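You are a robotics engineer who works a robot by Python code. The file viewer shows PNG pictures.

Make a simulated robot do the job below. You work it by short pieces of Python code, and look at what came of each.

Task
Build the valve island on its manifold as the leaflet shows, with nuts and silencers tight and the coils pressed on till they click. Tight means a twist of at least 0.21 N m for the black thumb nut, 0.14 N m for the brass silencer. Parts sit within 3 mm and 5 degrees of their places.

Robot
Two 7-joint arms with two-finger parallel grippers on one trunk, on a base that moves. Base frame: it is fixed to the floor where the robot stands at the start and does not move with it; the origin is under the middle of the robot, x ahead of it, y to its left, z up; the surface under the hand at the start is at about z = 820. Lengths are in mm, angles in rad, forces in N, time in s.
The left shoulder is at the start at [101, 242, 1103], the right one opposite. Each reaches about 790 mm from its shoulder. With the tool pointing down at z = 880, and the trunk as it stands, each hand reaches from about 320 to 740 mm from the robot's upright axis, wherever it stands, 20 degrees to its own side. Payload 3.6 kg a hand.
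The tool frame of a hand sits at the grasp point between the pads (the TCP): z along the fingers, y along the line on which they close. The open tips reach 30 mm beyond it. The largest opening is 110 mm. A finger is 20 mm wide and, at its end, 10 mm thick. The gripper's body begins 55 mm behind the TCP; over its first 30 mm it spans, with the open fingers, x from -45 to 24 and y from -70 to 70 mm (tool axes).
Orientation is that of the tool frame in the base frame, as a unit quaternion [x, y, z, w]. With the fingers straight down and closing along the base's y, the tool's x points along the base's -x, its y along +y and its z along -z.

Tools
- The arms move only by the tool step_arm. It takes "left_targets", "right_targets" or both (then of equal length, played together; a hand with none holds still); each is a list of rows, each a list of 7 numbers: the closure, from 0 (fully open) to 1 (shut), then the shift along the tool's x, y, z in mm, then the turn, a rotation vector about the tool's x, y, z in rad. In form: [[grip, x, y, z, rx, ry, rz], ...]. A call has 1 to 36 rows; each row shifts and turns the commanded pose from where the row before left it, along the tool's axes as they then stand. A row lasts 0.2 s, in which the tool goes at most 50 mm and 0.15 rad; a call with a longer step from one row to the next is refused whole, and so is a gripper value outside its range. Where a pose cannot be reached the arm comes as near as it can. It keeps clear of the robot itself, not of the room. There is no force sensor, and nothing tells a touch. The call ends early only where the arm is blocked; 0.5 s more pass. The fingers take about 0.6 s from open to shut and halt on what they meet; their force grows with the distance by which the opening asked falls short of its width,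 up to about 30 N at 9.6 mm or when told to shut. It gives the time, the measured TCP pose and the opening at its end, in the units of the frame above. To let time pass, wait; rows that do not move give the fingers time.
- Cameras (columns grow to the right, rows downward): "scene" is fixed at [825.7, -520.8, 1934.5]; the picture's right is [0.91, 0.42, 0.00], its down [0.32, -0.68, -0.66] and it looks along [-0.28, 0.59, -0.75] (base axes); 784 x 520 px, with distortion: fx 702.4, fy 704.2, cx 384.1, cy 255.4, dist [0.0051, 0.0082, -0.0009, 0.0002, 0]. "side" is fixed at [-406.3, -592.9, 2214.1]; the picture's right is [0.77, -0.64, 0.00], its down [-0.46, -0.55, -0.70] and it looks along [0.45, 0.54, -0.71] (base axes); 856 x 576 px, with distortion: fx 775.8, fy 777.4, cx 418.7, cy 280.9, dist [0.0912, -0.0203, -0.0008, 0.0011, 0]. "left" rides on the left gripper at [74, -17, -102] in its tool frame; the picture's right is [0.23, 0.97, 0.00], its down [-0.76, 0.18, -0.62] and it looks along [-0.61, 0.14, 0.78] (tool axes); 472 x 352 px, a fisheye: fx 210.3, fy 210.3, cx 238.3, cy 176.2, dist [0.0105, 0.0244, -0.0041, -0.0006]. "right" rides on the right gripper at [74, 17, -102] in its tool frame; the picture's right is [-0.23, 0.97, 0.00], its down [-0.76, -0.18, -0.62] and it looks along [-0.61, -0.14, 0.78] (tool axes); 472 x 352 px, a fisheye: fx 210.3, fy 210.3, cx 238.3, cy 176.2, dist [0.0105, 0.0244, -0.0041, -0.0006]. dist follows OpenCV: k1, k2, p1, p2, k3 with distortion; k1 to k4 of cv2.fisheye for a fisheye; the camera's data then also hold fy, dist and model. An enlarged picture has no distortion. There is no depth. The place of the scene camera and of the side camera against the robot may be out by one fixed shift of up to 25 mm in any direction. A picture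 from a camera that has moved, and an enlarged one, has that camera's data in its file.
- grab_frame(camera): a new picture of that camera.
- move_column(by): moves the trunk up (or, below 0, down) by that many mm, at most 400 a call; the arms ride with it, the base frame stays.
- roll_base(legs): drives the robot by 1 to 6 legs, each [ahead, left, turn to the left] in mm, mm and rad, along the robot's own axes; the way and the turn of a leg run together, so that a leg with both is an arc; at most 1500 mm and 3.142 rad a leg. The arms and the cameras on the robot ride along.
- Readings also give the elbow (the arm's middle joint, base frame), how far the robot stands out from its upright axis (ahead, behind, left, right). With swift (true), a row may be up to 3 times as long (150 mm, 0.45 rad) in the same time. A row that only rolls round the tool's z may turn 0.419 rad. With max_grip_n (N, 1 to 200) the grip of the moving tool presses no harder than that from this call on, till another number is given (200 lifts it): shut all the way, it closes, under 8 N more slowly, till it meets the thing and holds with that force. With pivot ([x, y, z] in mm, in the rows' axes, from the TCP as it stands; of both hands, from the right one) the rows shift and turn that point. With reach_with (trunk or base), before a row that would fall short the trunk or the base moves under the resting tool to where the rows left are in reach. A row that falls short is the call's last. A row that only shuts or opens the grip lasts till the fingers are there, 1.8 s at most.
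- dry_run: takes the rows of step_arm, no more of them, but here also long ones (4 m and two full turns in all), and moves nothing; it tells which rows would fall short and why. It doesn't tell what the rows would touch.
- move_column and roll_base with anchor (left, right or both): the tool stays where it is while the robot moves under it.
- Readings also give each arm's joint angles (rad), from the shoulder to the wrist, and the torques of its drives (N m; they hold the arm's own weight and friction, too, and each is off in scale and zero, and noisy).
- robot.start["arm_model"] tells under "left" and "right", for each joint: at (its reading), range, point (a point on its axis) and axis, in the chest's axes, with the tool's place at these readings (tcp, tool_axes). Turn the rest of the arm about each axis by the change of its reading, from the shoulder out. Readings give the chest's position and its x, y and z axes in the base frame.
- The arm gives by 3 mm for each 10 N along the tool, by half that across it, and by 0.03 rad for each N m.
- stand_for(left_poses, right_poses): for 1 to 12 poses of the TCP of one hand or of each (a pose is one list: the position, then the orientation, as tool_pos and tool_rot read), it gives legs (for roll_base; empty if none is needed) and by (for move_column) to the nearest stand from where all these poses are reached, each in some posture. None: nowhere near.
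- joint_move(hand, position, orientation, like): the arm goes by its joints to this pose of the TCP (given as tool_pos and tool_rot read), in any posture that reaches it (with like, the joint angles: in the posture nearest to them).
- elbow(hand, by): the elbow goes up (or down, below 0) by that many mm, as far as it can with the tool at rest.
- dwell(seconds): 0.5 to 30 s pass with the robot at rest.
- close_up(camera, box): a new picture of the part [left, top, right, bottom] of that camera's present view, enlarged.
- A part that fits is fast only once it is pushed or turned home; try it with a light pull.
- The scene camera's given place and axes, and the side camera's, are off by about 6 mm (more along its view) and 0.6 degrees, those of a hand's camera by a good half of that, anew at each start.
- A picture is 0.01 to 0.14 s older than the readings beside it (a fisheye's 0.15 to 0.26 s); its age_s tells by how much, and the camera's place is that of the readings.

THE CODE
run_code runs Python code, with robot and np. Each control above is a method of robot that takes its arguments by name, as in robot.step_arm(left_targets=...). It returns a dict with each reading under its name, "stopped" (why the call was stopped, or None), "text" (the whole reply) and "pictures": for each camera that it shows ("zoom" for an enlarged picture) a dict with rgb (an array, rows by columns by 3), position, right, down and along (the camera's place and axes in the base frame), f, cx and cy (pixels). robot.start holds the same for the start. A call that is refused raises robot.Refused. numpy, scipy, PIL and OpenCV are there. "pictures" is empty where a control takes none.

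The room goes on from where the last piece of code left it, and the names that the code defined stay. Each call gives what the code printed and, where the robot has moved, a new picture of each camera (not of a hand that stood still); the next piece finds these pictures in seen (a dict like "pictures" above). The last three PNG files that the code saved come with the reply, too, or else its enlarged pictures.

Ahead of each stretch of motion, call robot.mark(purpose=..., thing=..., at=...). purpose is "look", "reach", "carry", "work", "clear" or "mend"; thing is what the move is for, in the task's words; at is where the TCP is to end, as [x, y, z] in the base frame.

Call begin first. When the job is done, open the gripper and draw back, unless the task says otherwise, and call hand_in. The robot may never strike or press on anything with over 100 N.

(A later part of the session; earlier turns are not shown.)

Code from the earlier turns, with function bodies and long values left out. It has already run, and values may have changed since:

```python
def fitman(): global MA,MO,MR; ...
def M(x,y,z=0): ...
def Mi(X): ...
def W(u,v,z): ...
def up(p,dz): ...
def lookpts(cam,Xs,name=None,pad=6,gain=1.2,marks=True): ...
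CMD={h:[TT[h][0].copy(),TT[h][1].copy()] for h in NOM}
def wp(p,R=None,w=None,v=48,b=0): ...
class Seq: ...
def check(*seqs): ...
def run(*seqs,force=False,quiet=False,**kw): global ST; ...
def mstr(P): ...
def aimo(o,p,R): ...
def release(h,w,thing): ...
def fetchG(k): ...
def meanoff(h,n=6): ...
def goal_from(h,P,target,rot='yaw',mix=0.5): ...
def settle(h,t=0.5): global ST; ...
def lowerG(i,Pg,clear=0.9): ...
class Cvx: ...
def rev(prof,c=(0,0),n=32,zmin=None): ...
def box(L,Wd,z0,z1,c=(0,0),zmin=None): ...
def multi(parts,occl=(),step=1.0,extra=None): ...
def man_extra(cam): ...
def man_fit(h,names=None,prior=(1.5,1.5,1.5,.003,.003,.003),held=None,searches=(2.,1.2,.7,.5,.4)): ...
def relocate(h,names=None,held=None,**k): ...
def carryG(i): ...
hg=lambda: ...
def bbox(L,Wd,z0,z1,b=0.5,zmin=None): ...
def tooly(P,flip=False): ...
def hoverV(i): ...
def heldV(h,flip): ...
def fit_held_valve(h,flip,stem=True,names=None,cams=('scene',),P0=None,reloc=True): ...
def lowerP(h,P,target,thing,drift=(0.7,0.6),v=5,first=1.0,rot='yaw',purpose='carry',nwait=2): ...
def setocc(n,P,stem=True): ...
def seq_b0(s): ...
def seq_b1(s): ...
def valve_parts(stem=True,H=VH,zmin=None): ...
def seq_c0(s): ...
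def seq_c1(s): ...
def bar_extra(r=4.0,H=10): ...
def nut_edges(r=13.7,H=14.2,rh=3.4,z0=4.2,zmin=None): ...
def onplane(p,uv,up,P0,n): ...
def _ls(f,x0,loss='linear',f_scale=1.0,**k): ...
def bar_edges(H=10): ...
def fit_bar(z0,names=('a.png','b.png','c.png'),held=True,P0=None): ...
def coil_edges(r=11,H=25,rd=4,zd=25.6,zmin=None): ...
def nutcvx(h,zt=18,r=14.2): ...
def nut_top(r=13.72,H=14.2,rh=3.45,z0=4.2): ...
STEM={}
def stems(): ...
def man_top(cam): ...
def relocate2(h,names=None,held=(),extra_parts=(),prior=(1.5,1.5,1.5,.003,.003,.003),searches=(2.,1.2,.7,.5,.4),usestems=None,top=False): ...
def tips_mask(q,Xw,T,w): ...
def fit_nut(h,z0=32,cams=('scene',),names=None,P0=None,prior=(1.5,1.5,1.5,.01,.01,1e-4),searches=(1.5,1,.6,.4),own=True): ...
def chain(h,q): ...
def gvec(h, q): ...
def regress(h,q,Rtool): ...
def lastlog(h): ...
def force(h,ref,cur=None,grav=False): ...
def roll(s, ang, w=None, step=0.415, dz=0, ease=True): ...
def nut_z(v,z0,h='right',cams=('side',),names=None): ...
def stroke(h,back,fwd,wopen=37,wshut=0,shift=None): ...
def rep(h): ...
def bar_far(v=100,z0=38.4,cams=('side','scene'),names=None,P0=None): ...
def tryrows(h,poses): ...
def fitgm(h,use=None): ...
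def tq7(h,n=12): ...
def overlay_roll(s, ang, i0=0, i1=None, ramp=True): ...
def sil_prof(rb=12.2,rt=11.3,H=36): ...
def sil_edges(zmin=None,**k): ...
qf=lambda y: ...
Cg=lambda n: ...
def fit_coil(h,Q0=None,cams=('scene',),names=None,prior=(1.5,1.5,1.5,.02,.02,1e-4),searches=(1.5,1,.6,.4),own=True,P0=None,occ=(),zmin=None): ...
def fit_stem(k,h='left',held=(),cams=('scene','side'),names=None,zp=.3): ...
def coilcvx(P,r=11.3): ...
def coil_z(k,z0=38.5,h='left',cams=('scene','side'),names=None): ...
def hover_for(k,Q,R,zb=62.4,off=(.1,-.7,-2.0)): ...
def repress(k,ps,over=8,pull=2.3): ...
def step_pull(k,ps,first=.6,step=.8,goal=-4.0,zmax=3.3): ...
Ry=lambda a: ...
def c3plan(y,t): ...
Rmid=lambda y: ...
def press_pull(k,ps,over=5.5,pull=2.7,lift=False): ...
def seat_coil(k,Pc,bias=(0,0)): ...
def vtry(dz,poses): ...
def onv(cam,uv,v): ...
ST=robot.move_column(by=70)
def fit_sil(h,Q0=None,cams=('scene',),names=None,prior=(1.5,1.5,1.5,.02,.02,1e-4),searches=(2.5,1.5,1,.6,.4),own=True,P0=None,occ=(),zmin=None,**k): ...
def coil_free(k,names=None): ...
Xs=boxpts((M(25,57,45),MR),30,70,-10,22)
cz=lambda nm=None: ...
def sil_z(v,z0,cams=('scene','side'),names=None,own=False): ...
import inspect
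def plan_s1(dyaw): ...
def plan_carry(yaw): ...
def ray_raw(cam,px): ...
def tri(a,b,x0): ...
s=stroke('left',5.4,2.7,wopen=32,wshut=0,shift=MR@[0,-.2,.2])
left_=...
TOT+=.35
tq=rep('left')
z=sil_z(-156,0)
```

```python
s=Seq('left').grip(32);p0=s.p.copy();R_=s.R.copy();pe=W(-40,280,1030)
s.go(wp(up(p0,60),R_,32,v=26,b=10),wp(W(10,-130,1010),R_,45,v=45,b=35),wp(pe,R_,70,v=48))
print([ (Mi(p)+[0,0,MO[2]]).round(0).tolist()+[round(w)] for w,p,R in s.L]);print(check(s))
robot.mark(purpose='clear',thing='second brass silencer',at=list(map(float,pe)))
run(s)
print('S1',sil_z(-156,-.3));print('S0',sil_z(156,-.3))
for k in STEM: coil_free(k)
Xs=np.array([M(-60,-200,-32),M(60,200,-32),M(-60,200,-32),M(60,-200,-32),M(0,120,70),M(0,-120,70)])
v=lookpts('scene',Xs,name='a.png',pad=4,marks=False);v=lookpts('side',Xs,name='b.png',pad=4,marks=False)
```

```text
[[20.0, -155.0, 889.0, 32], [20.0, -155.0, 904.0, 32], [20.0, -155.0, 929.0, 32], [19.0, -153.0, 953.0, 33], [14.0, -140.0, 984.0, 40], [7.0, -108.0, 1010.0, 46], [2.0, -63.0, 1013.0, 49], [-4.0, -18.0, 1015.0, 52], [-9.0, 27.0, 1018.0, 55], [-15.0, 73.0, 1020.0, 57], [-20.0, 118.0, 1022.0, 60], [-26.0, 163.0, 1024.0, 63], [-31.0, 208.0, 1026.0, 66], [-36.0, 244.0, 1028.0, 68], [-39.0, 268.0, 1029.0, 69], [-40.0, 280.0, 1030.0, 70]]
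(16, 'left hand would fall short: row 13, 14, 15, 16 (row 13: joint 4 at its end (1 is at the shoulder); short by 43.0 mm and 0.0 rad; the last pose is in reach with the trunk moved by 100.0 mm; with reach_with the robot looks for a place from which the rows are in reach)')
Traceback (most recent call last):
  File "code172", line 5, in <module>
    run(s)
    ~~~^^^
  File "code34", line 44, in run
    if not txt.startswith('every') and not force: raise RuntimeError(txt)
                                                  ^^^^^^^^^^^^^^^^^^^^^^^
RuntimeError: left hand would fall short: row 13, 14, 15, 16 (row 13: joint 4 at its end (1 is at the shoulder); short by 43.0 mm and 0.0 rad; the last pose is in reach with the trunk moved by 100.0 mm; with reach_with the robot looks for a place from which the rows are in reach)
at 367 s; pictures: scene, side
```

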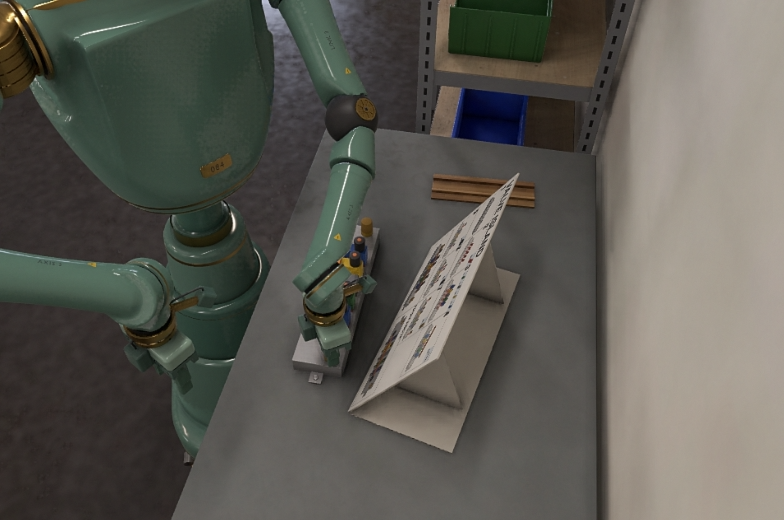

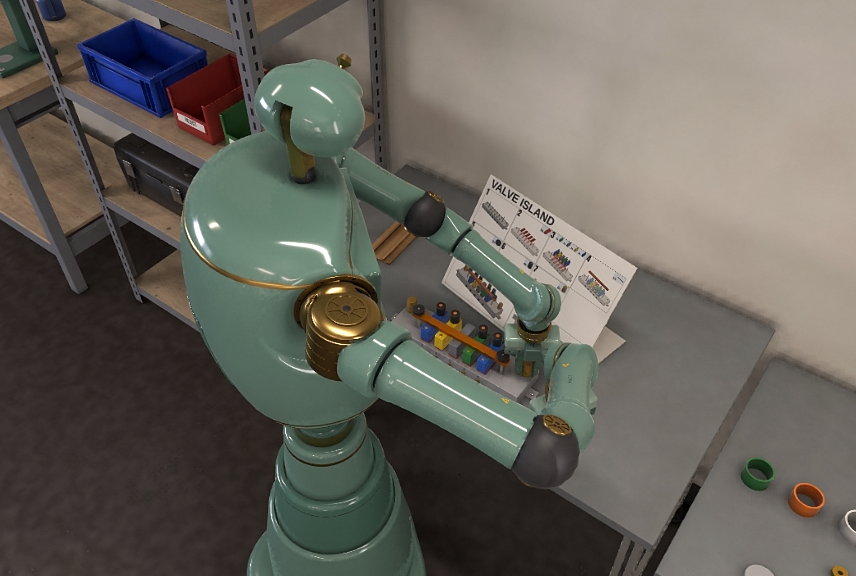

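```python
for pe in (W(30,330,1000),W(55,330,1000),W(70,340,990)):
    s=Seq('left').grip(32);p0=s.p.copy();R_=s.R.copy()
    s.go(wp(up(p0,60),R_,32,v=26,b=10),wp(W(24,-130,1000),R_,45,v=45,b=35),wp(pe,R_,70,v=48))
    n,txt=check(s);print(n,txt[:120])
    if txt.startswith('every'): break
print([ (Mi(p)+[0,0,MO[2]]).round(0).tolist()+[round(w)] for w,p,R in s.L])
robot.mark(purpose='clear',thing='second brass silencer',at=list(map(float,pe)))
run(s)
print('S1',sil_z(-156,-.3));print('S0',sil_z(156,-.3))
for k in STEM: coil_free(k)
Xs=np.array([M(-60,-200,-32),M(60,200,-32),M(-60,200,-32),M(60,-200,-32),M(0,120,70),M(0,-120,70)])
v=lookpts('scene',Xs,name='a.png',pad=4,marks=False);v=lookpts('side',Xs,name='b.png',pad=4,marks=False)
```

```text
16 every row is in reach
[[20.0, -155.0, 889.0, 32], [20.0, -155.0, 905.0, 32], [20.0, -155.0, 931.0, 32], [21.0, -151.0, 957.0, 34], [23.0, -130.0, 989.0, 43], [25.0, -85.0, 1000.0, 47], [25.0, -37.0, 1000.0, 50], [26.0, 11.0, 1000.0, 53], [26.0, 59.0, 1000.0, 55], [27.0, 107.0, 1000.0, 58], [28.0, 155.0, 1000.0, 60], [28.0, 202.0, 1000.0, 63], [29.0, 250.0, 1000.0, 66], [29.0, 291.0, 1000.0, 68], [30.0, 317.0, 1000.0, 69], [30.0, 330.0, 1000.0, 70]]
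left 16 rows t 371.3 uvz [  30.  330. 1000.] read-cmd [ 0.  -2.2 -1.3] [ 0.15 -0.06  0.14] given-cmd [ 0.6 -1.8 -1.8] w 70.1
   q [ 0.51  1.7  -1.46  2.44  1.06 -1.05 -0.56] tq [ 2.78  9.64  3.49  2.61  0.01 -0.06 -0.01] elb [  36.  543. 1384.]
339 0.6 [0.018 0.02  0.021] sil base [  22.15 -156.21   -0.89] axis [-0.     0.005  1.   ] in tool [-275.34  398.66  147.29] [ 0.005 -0.005 -1.   ]
S1 -0.8927127158907523
289 0.66 [0.017 0.026 0.02 ] sil base [ 22.12 156.24  -0.99] axis [-0.001 -0.002  1.   ] in tool [-101.94  138.74  147.94] [-0. -0. -1.]
S0 -0.9928176744094798
coil 76.6 301 0.77 base [25.33 76.85 38.66] mid-stem [ 0.14 -0.02] axis [0.001 0.01  1.   ]
coil 37.4 325 0.77 base [24.93 37.38 38.66] mid-stem [ 0.06 -0.09] axis [0.006 0.011 1.   ]
coil -38.7 312 0.73 base [ 25.83 -37.23  38.72] mid-stem [-0.06 -0.05] axis [0.003 0.011 1.   ]
coil -75.4 321 0.73 base [ 25.65 -75.25  38.79] mid-stem [-0.04  0.04] axis [-0.001  0.01   1.   ]
at 371 s; pictures: scene, left, side, a.png, b.png
```

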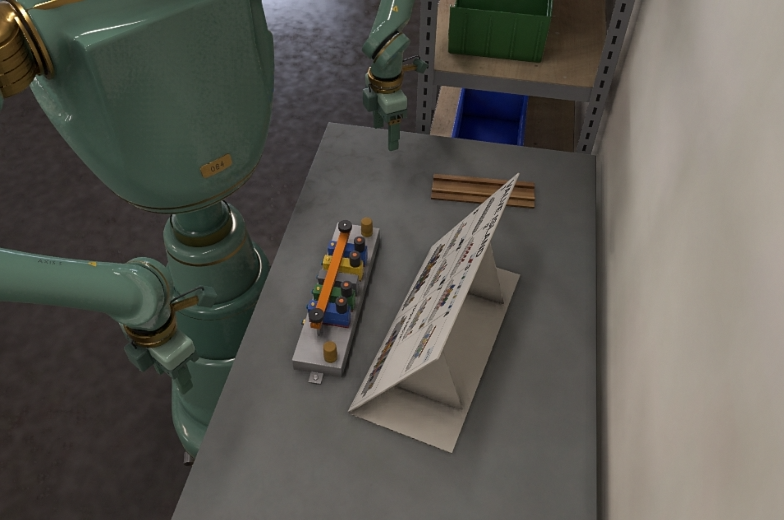

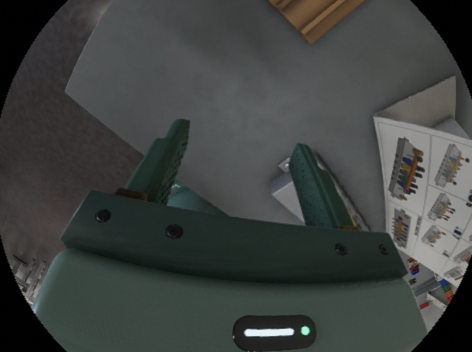

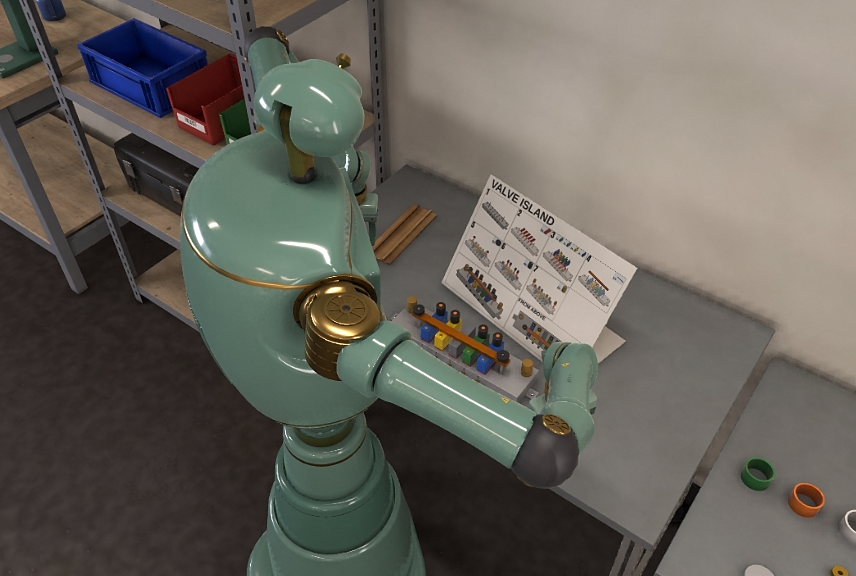

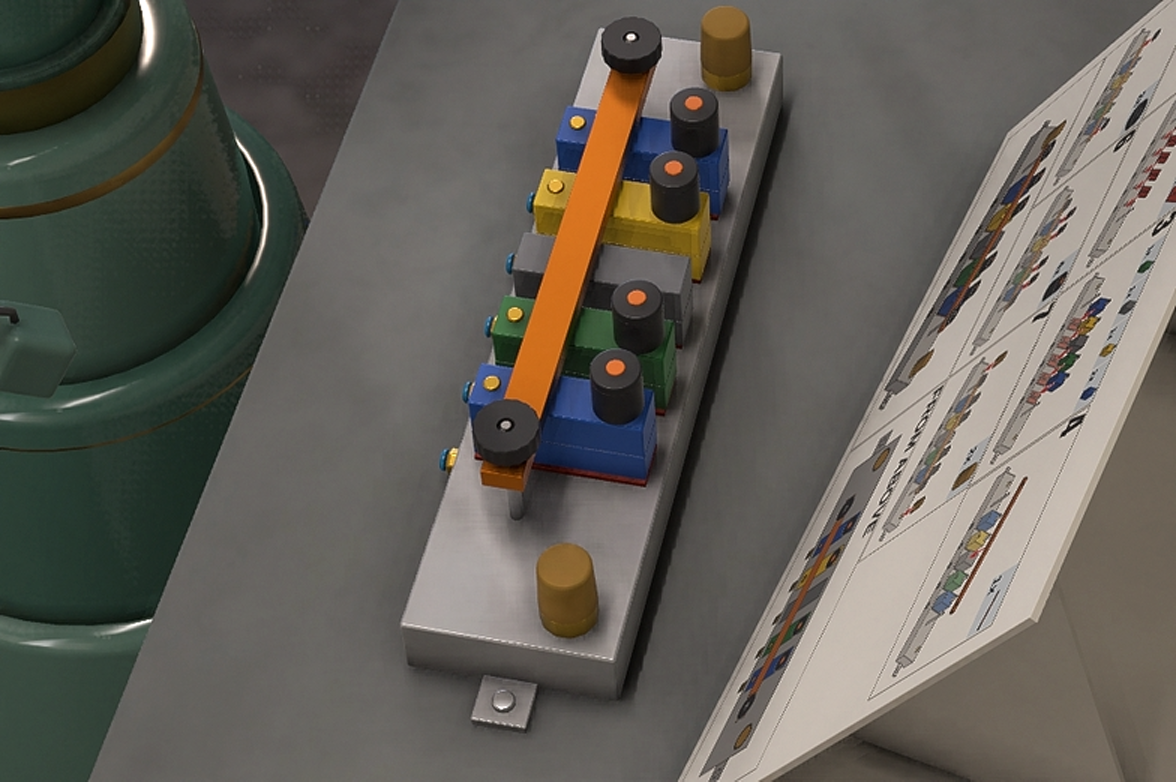

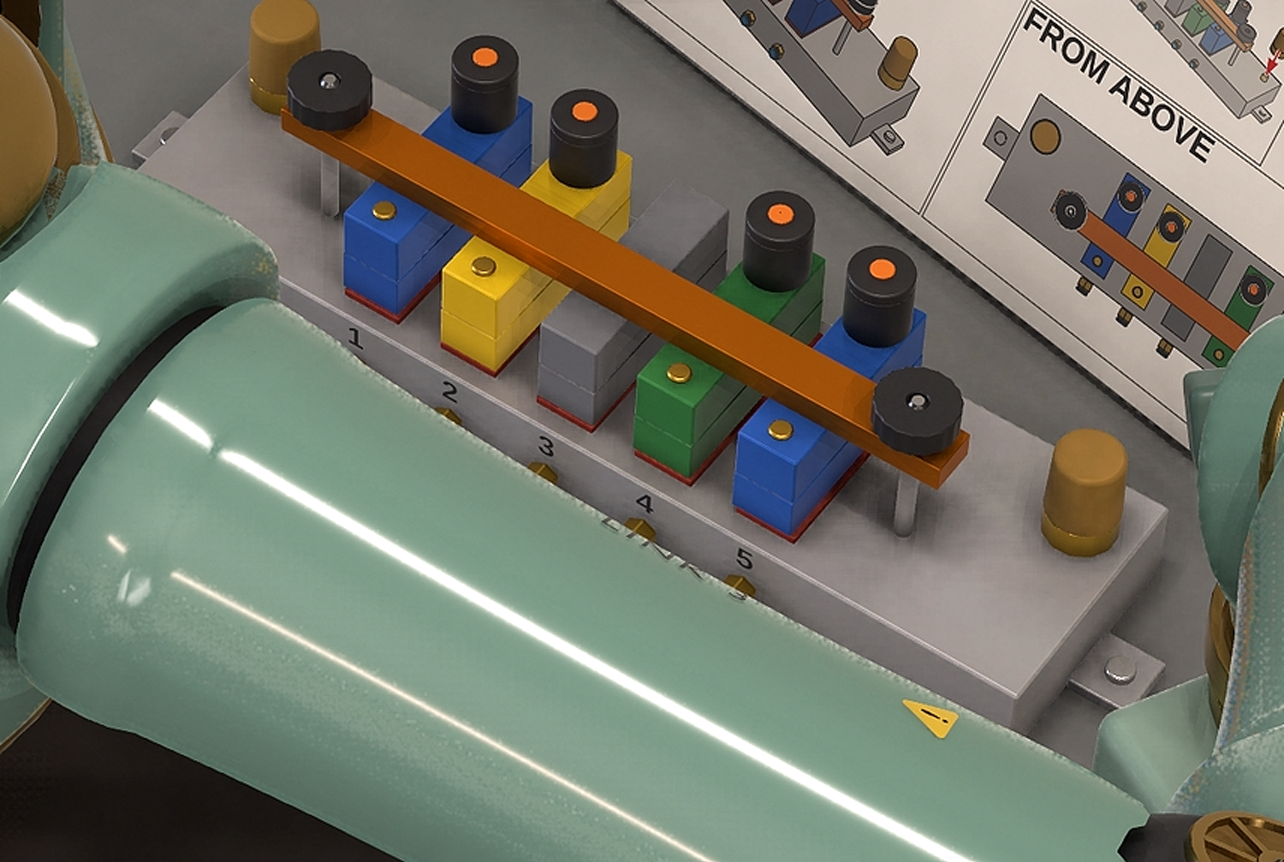

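```python
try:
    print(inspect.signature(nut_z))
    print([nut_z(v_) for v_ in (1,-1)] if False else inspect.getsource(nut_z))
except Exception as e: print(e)
p=robot.close_up(camera='side',box=[430,165,650,375]);from PIL import Image
Image.fromarray(np.asarray(p['pictures']['zoom']['rgb']).astype('uint8')).resize((1284,863),Image.LANCZOS).save('a.png')
p=robot.close_up(camera='side',box=[170,0,400,155]);Image.fromarray(np.asarray(p['pictures']['zoom']['rgb']).astype('uint8')).save('b.png')
print(ST['left_grip_width'],ST['right_grip_width'],ST['left_joint torques'])
```

```text
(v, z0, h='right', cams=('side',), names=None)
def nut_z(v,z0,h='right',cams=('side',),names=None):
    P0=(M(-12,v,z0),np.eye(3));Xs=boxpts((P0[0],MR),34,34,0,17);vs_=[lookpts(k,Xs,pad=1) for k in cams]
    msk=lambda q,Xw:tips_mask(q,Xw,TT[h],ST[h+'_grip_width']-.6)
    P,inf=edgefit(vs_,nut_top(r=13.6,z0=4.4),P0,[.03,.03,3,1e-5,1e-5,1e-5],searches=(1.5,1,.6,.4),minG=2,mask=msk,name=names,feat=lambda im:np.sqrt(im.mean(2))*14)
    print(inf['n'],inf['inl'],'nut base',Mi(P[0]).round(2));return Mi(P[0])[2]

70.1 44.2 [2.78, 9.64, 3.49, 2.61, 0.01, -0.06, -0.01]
at 371 s; pictures: a.png, b.png
```

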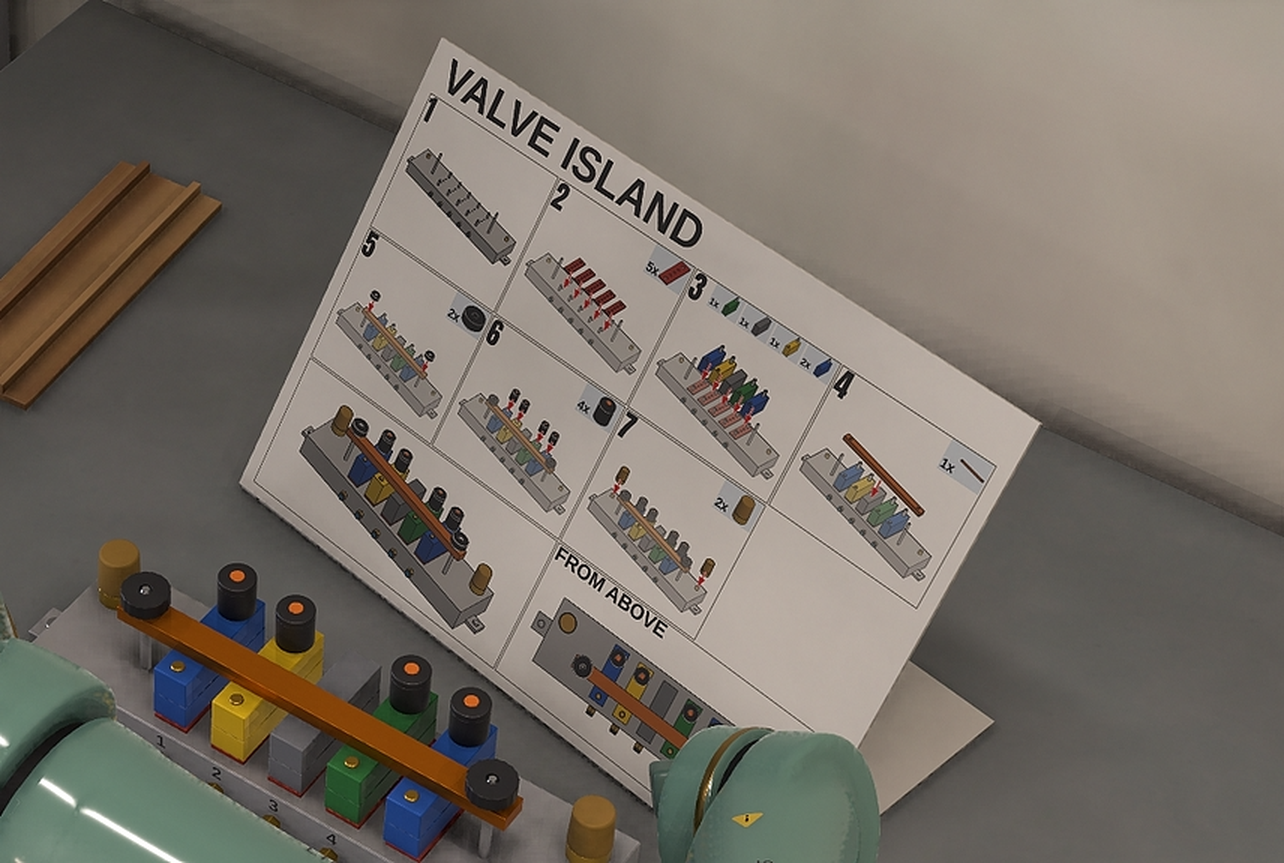

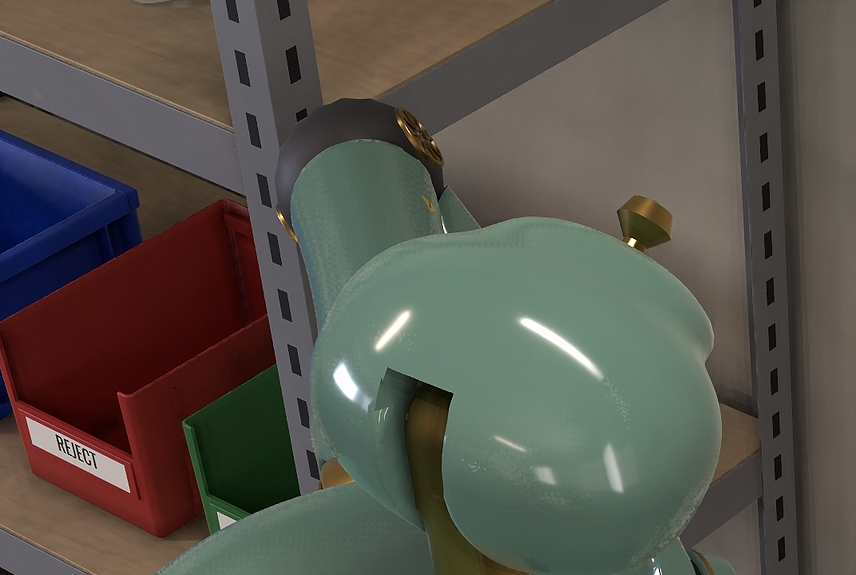

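Request:
hand_in()

```text
Handed in.
```

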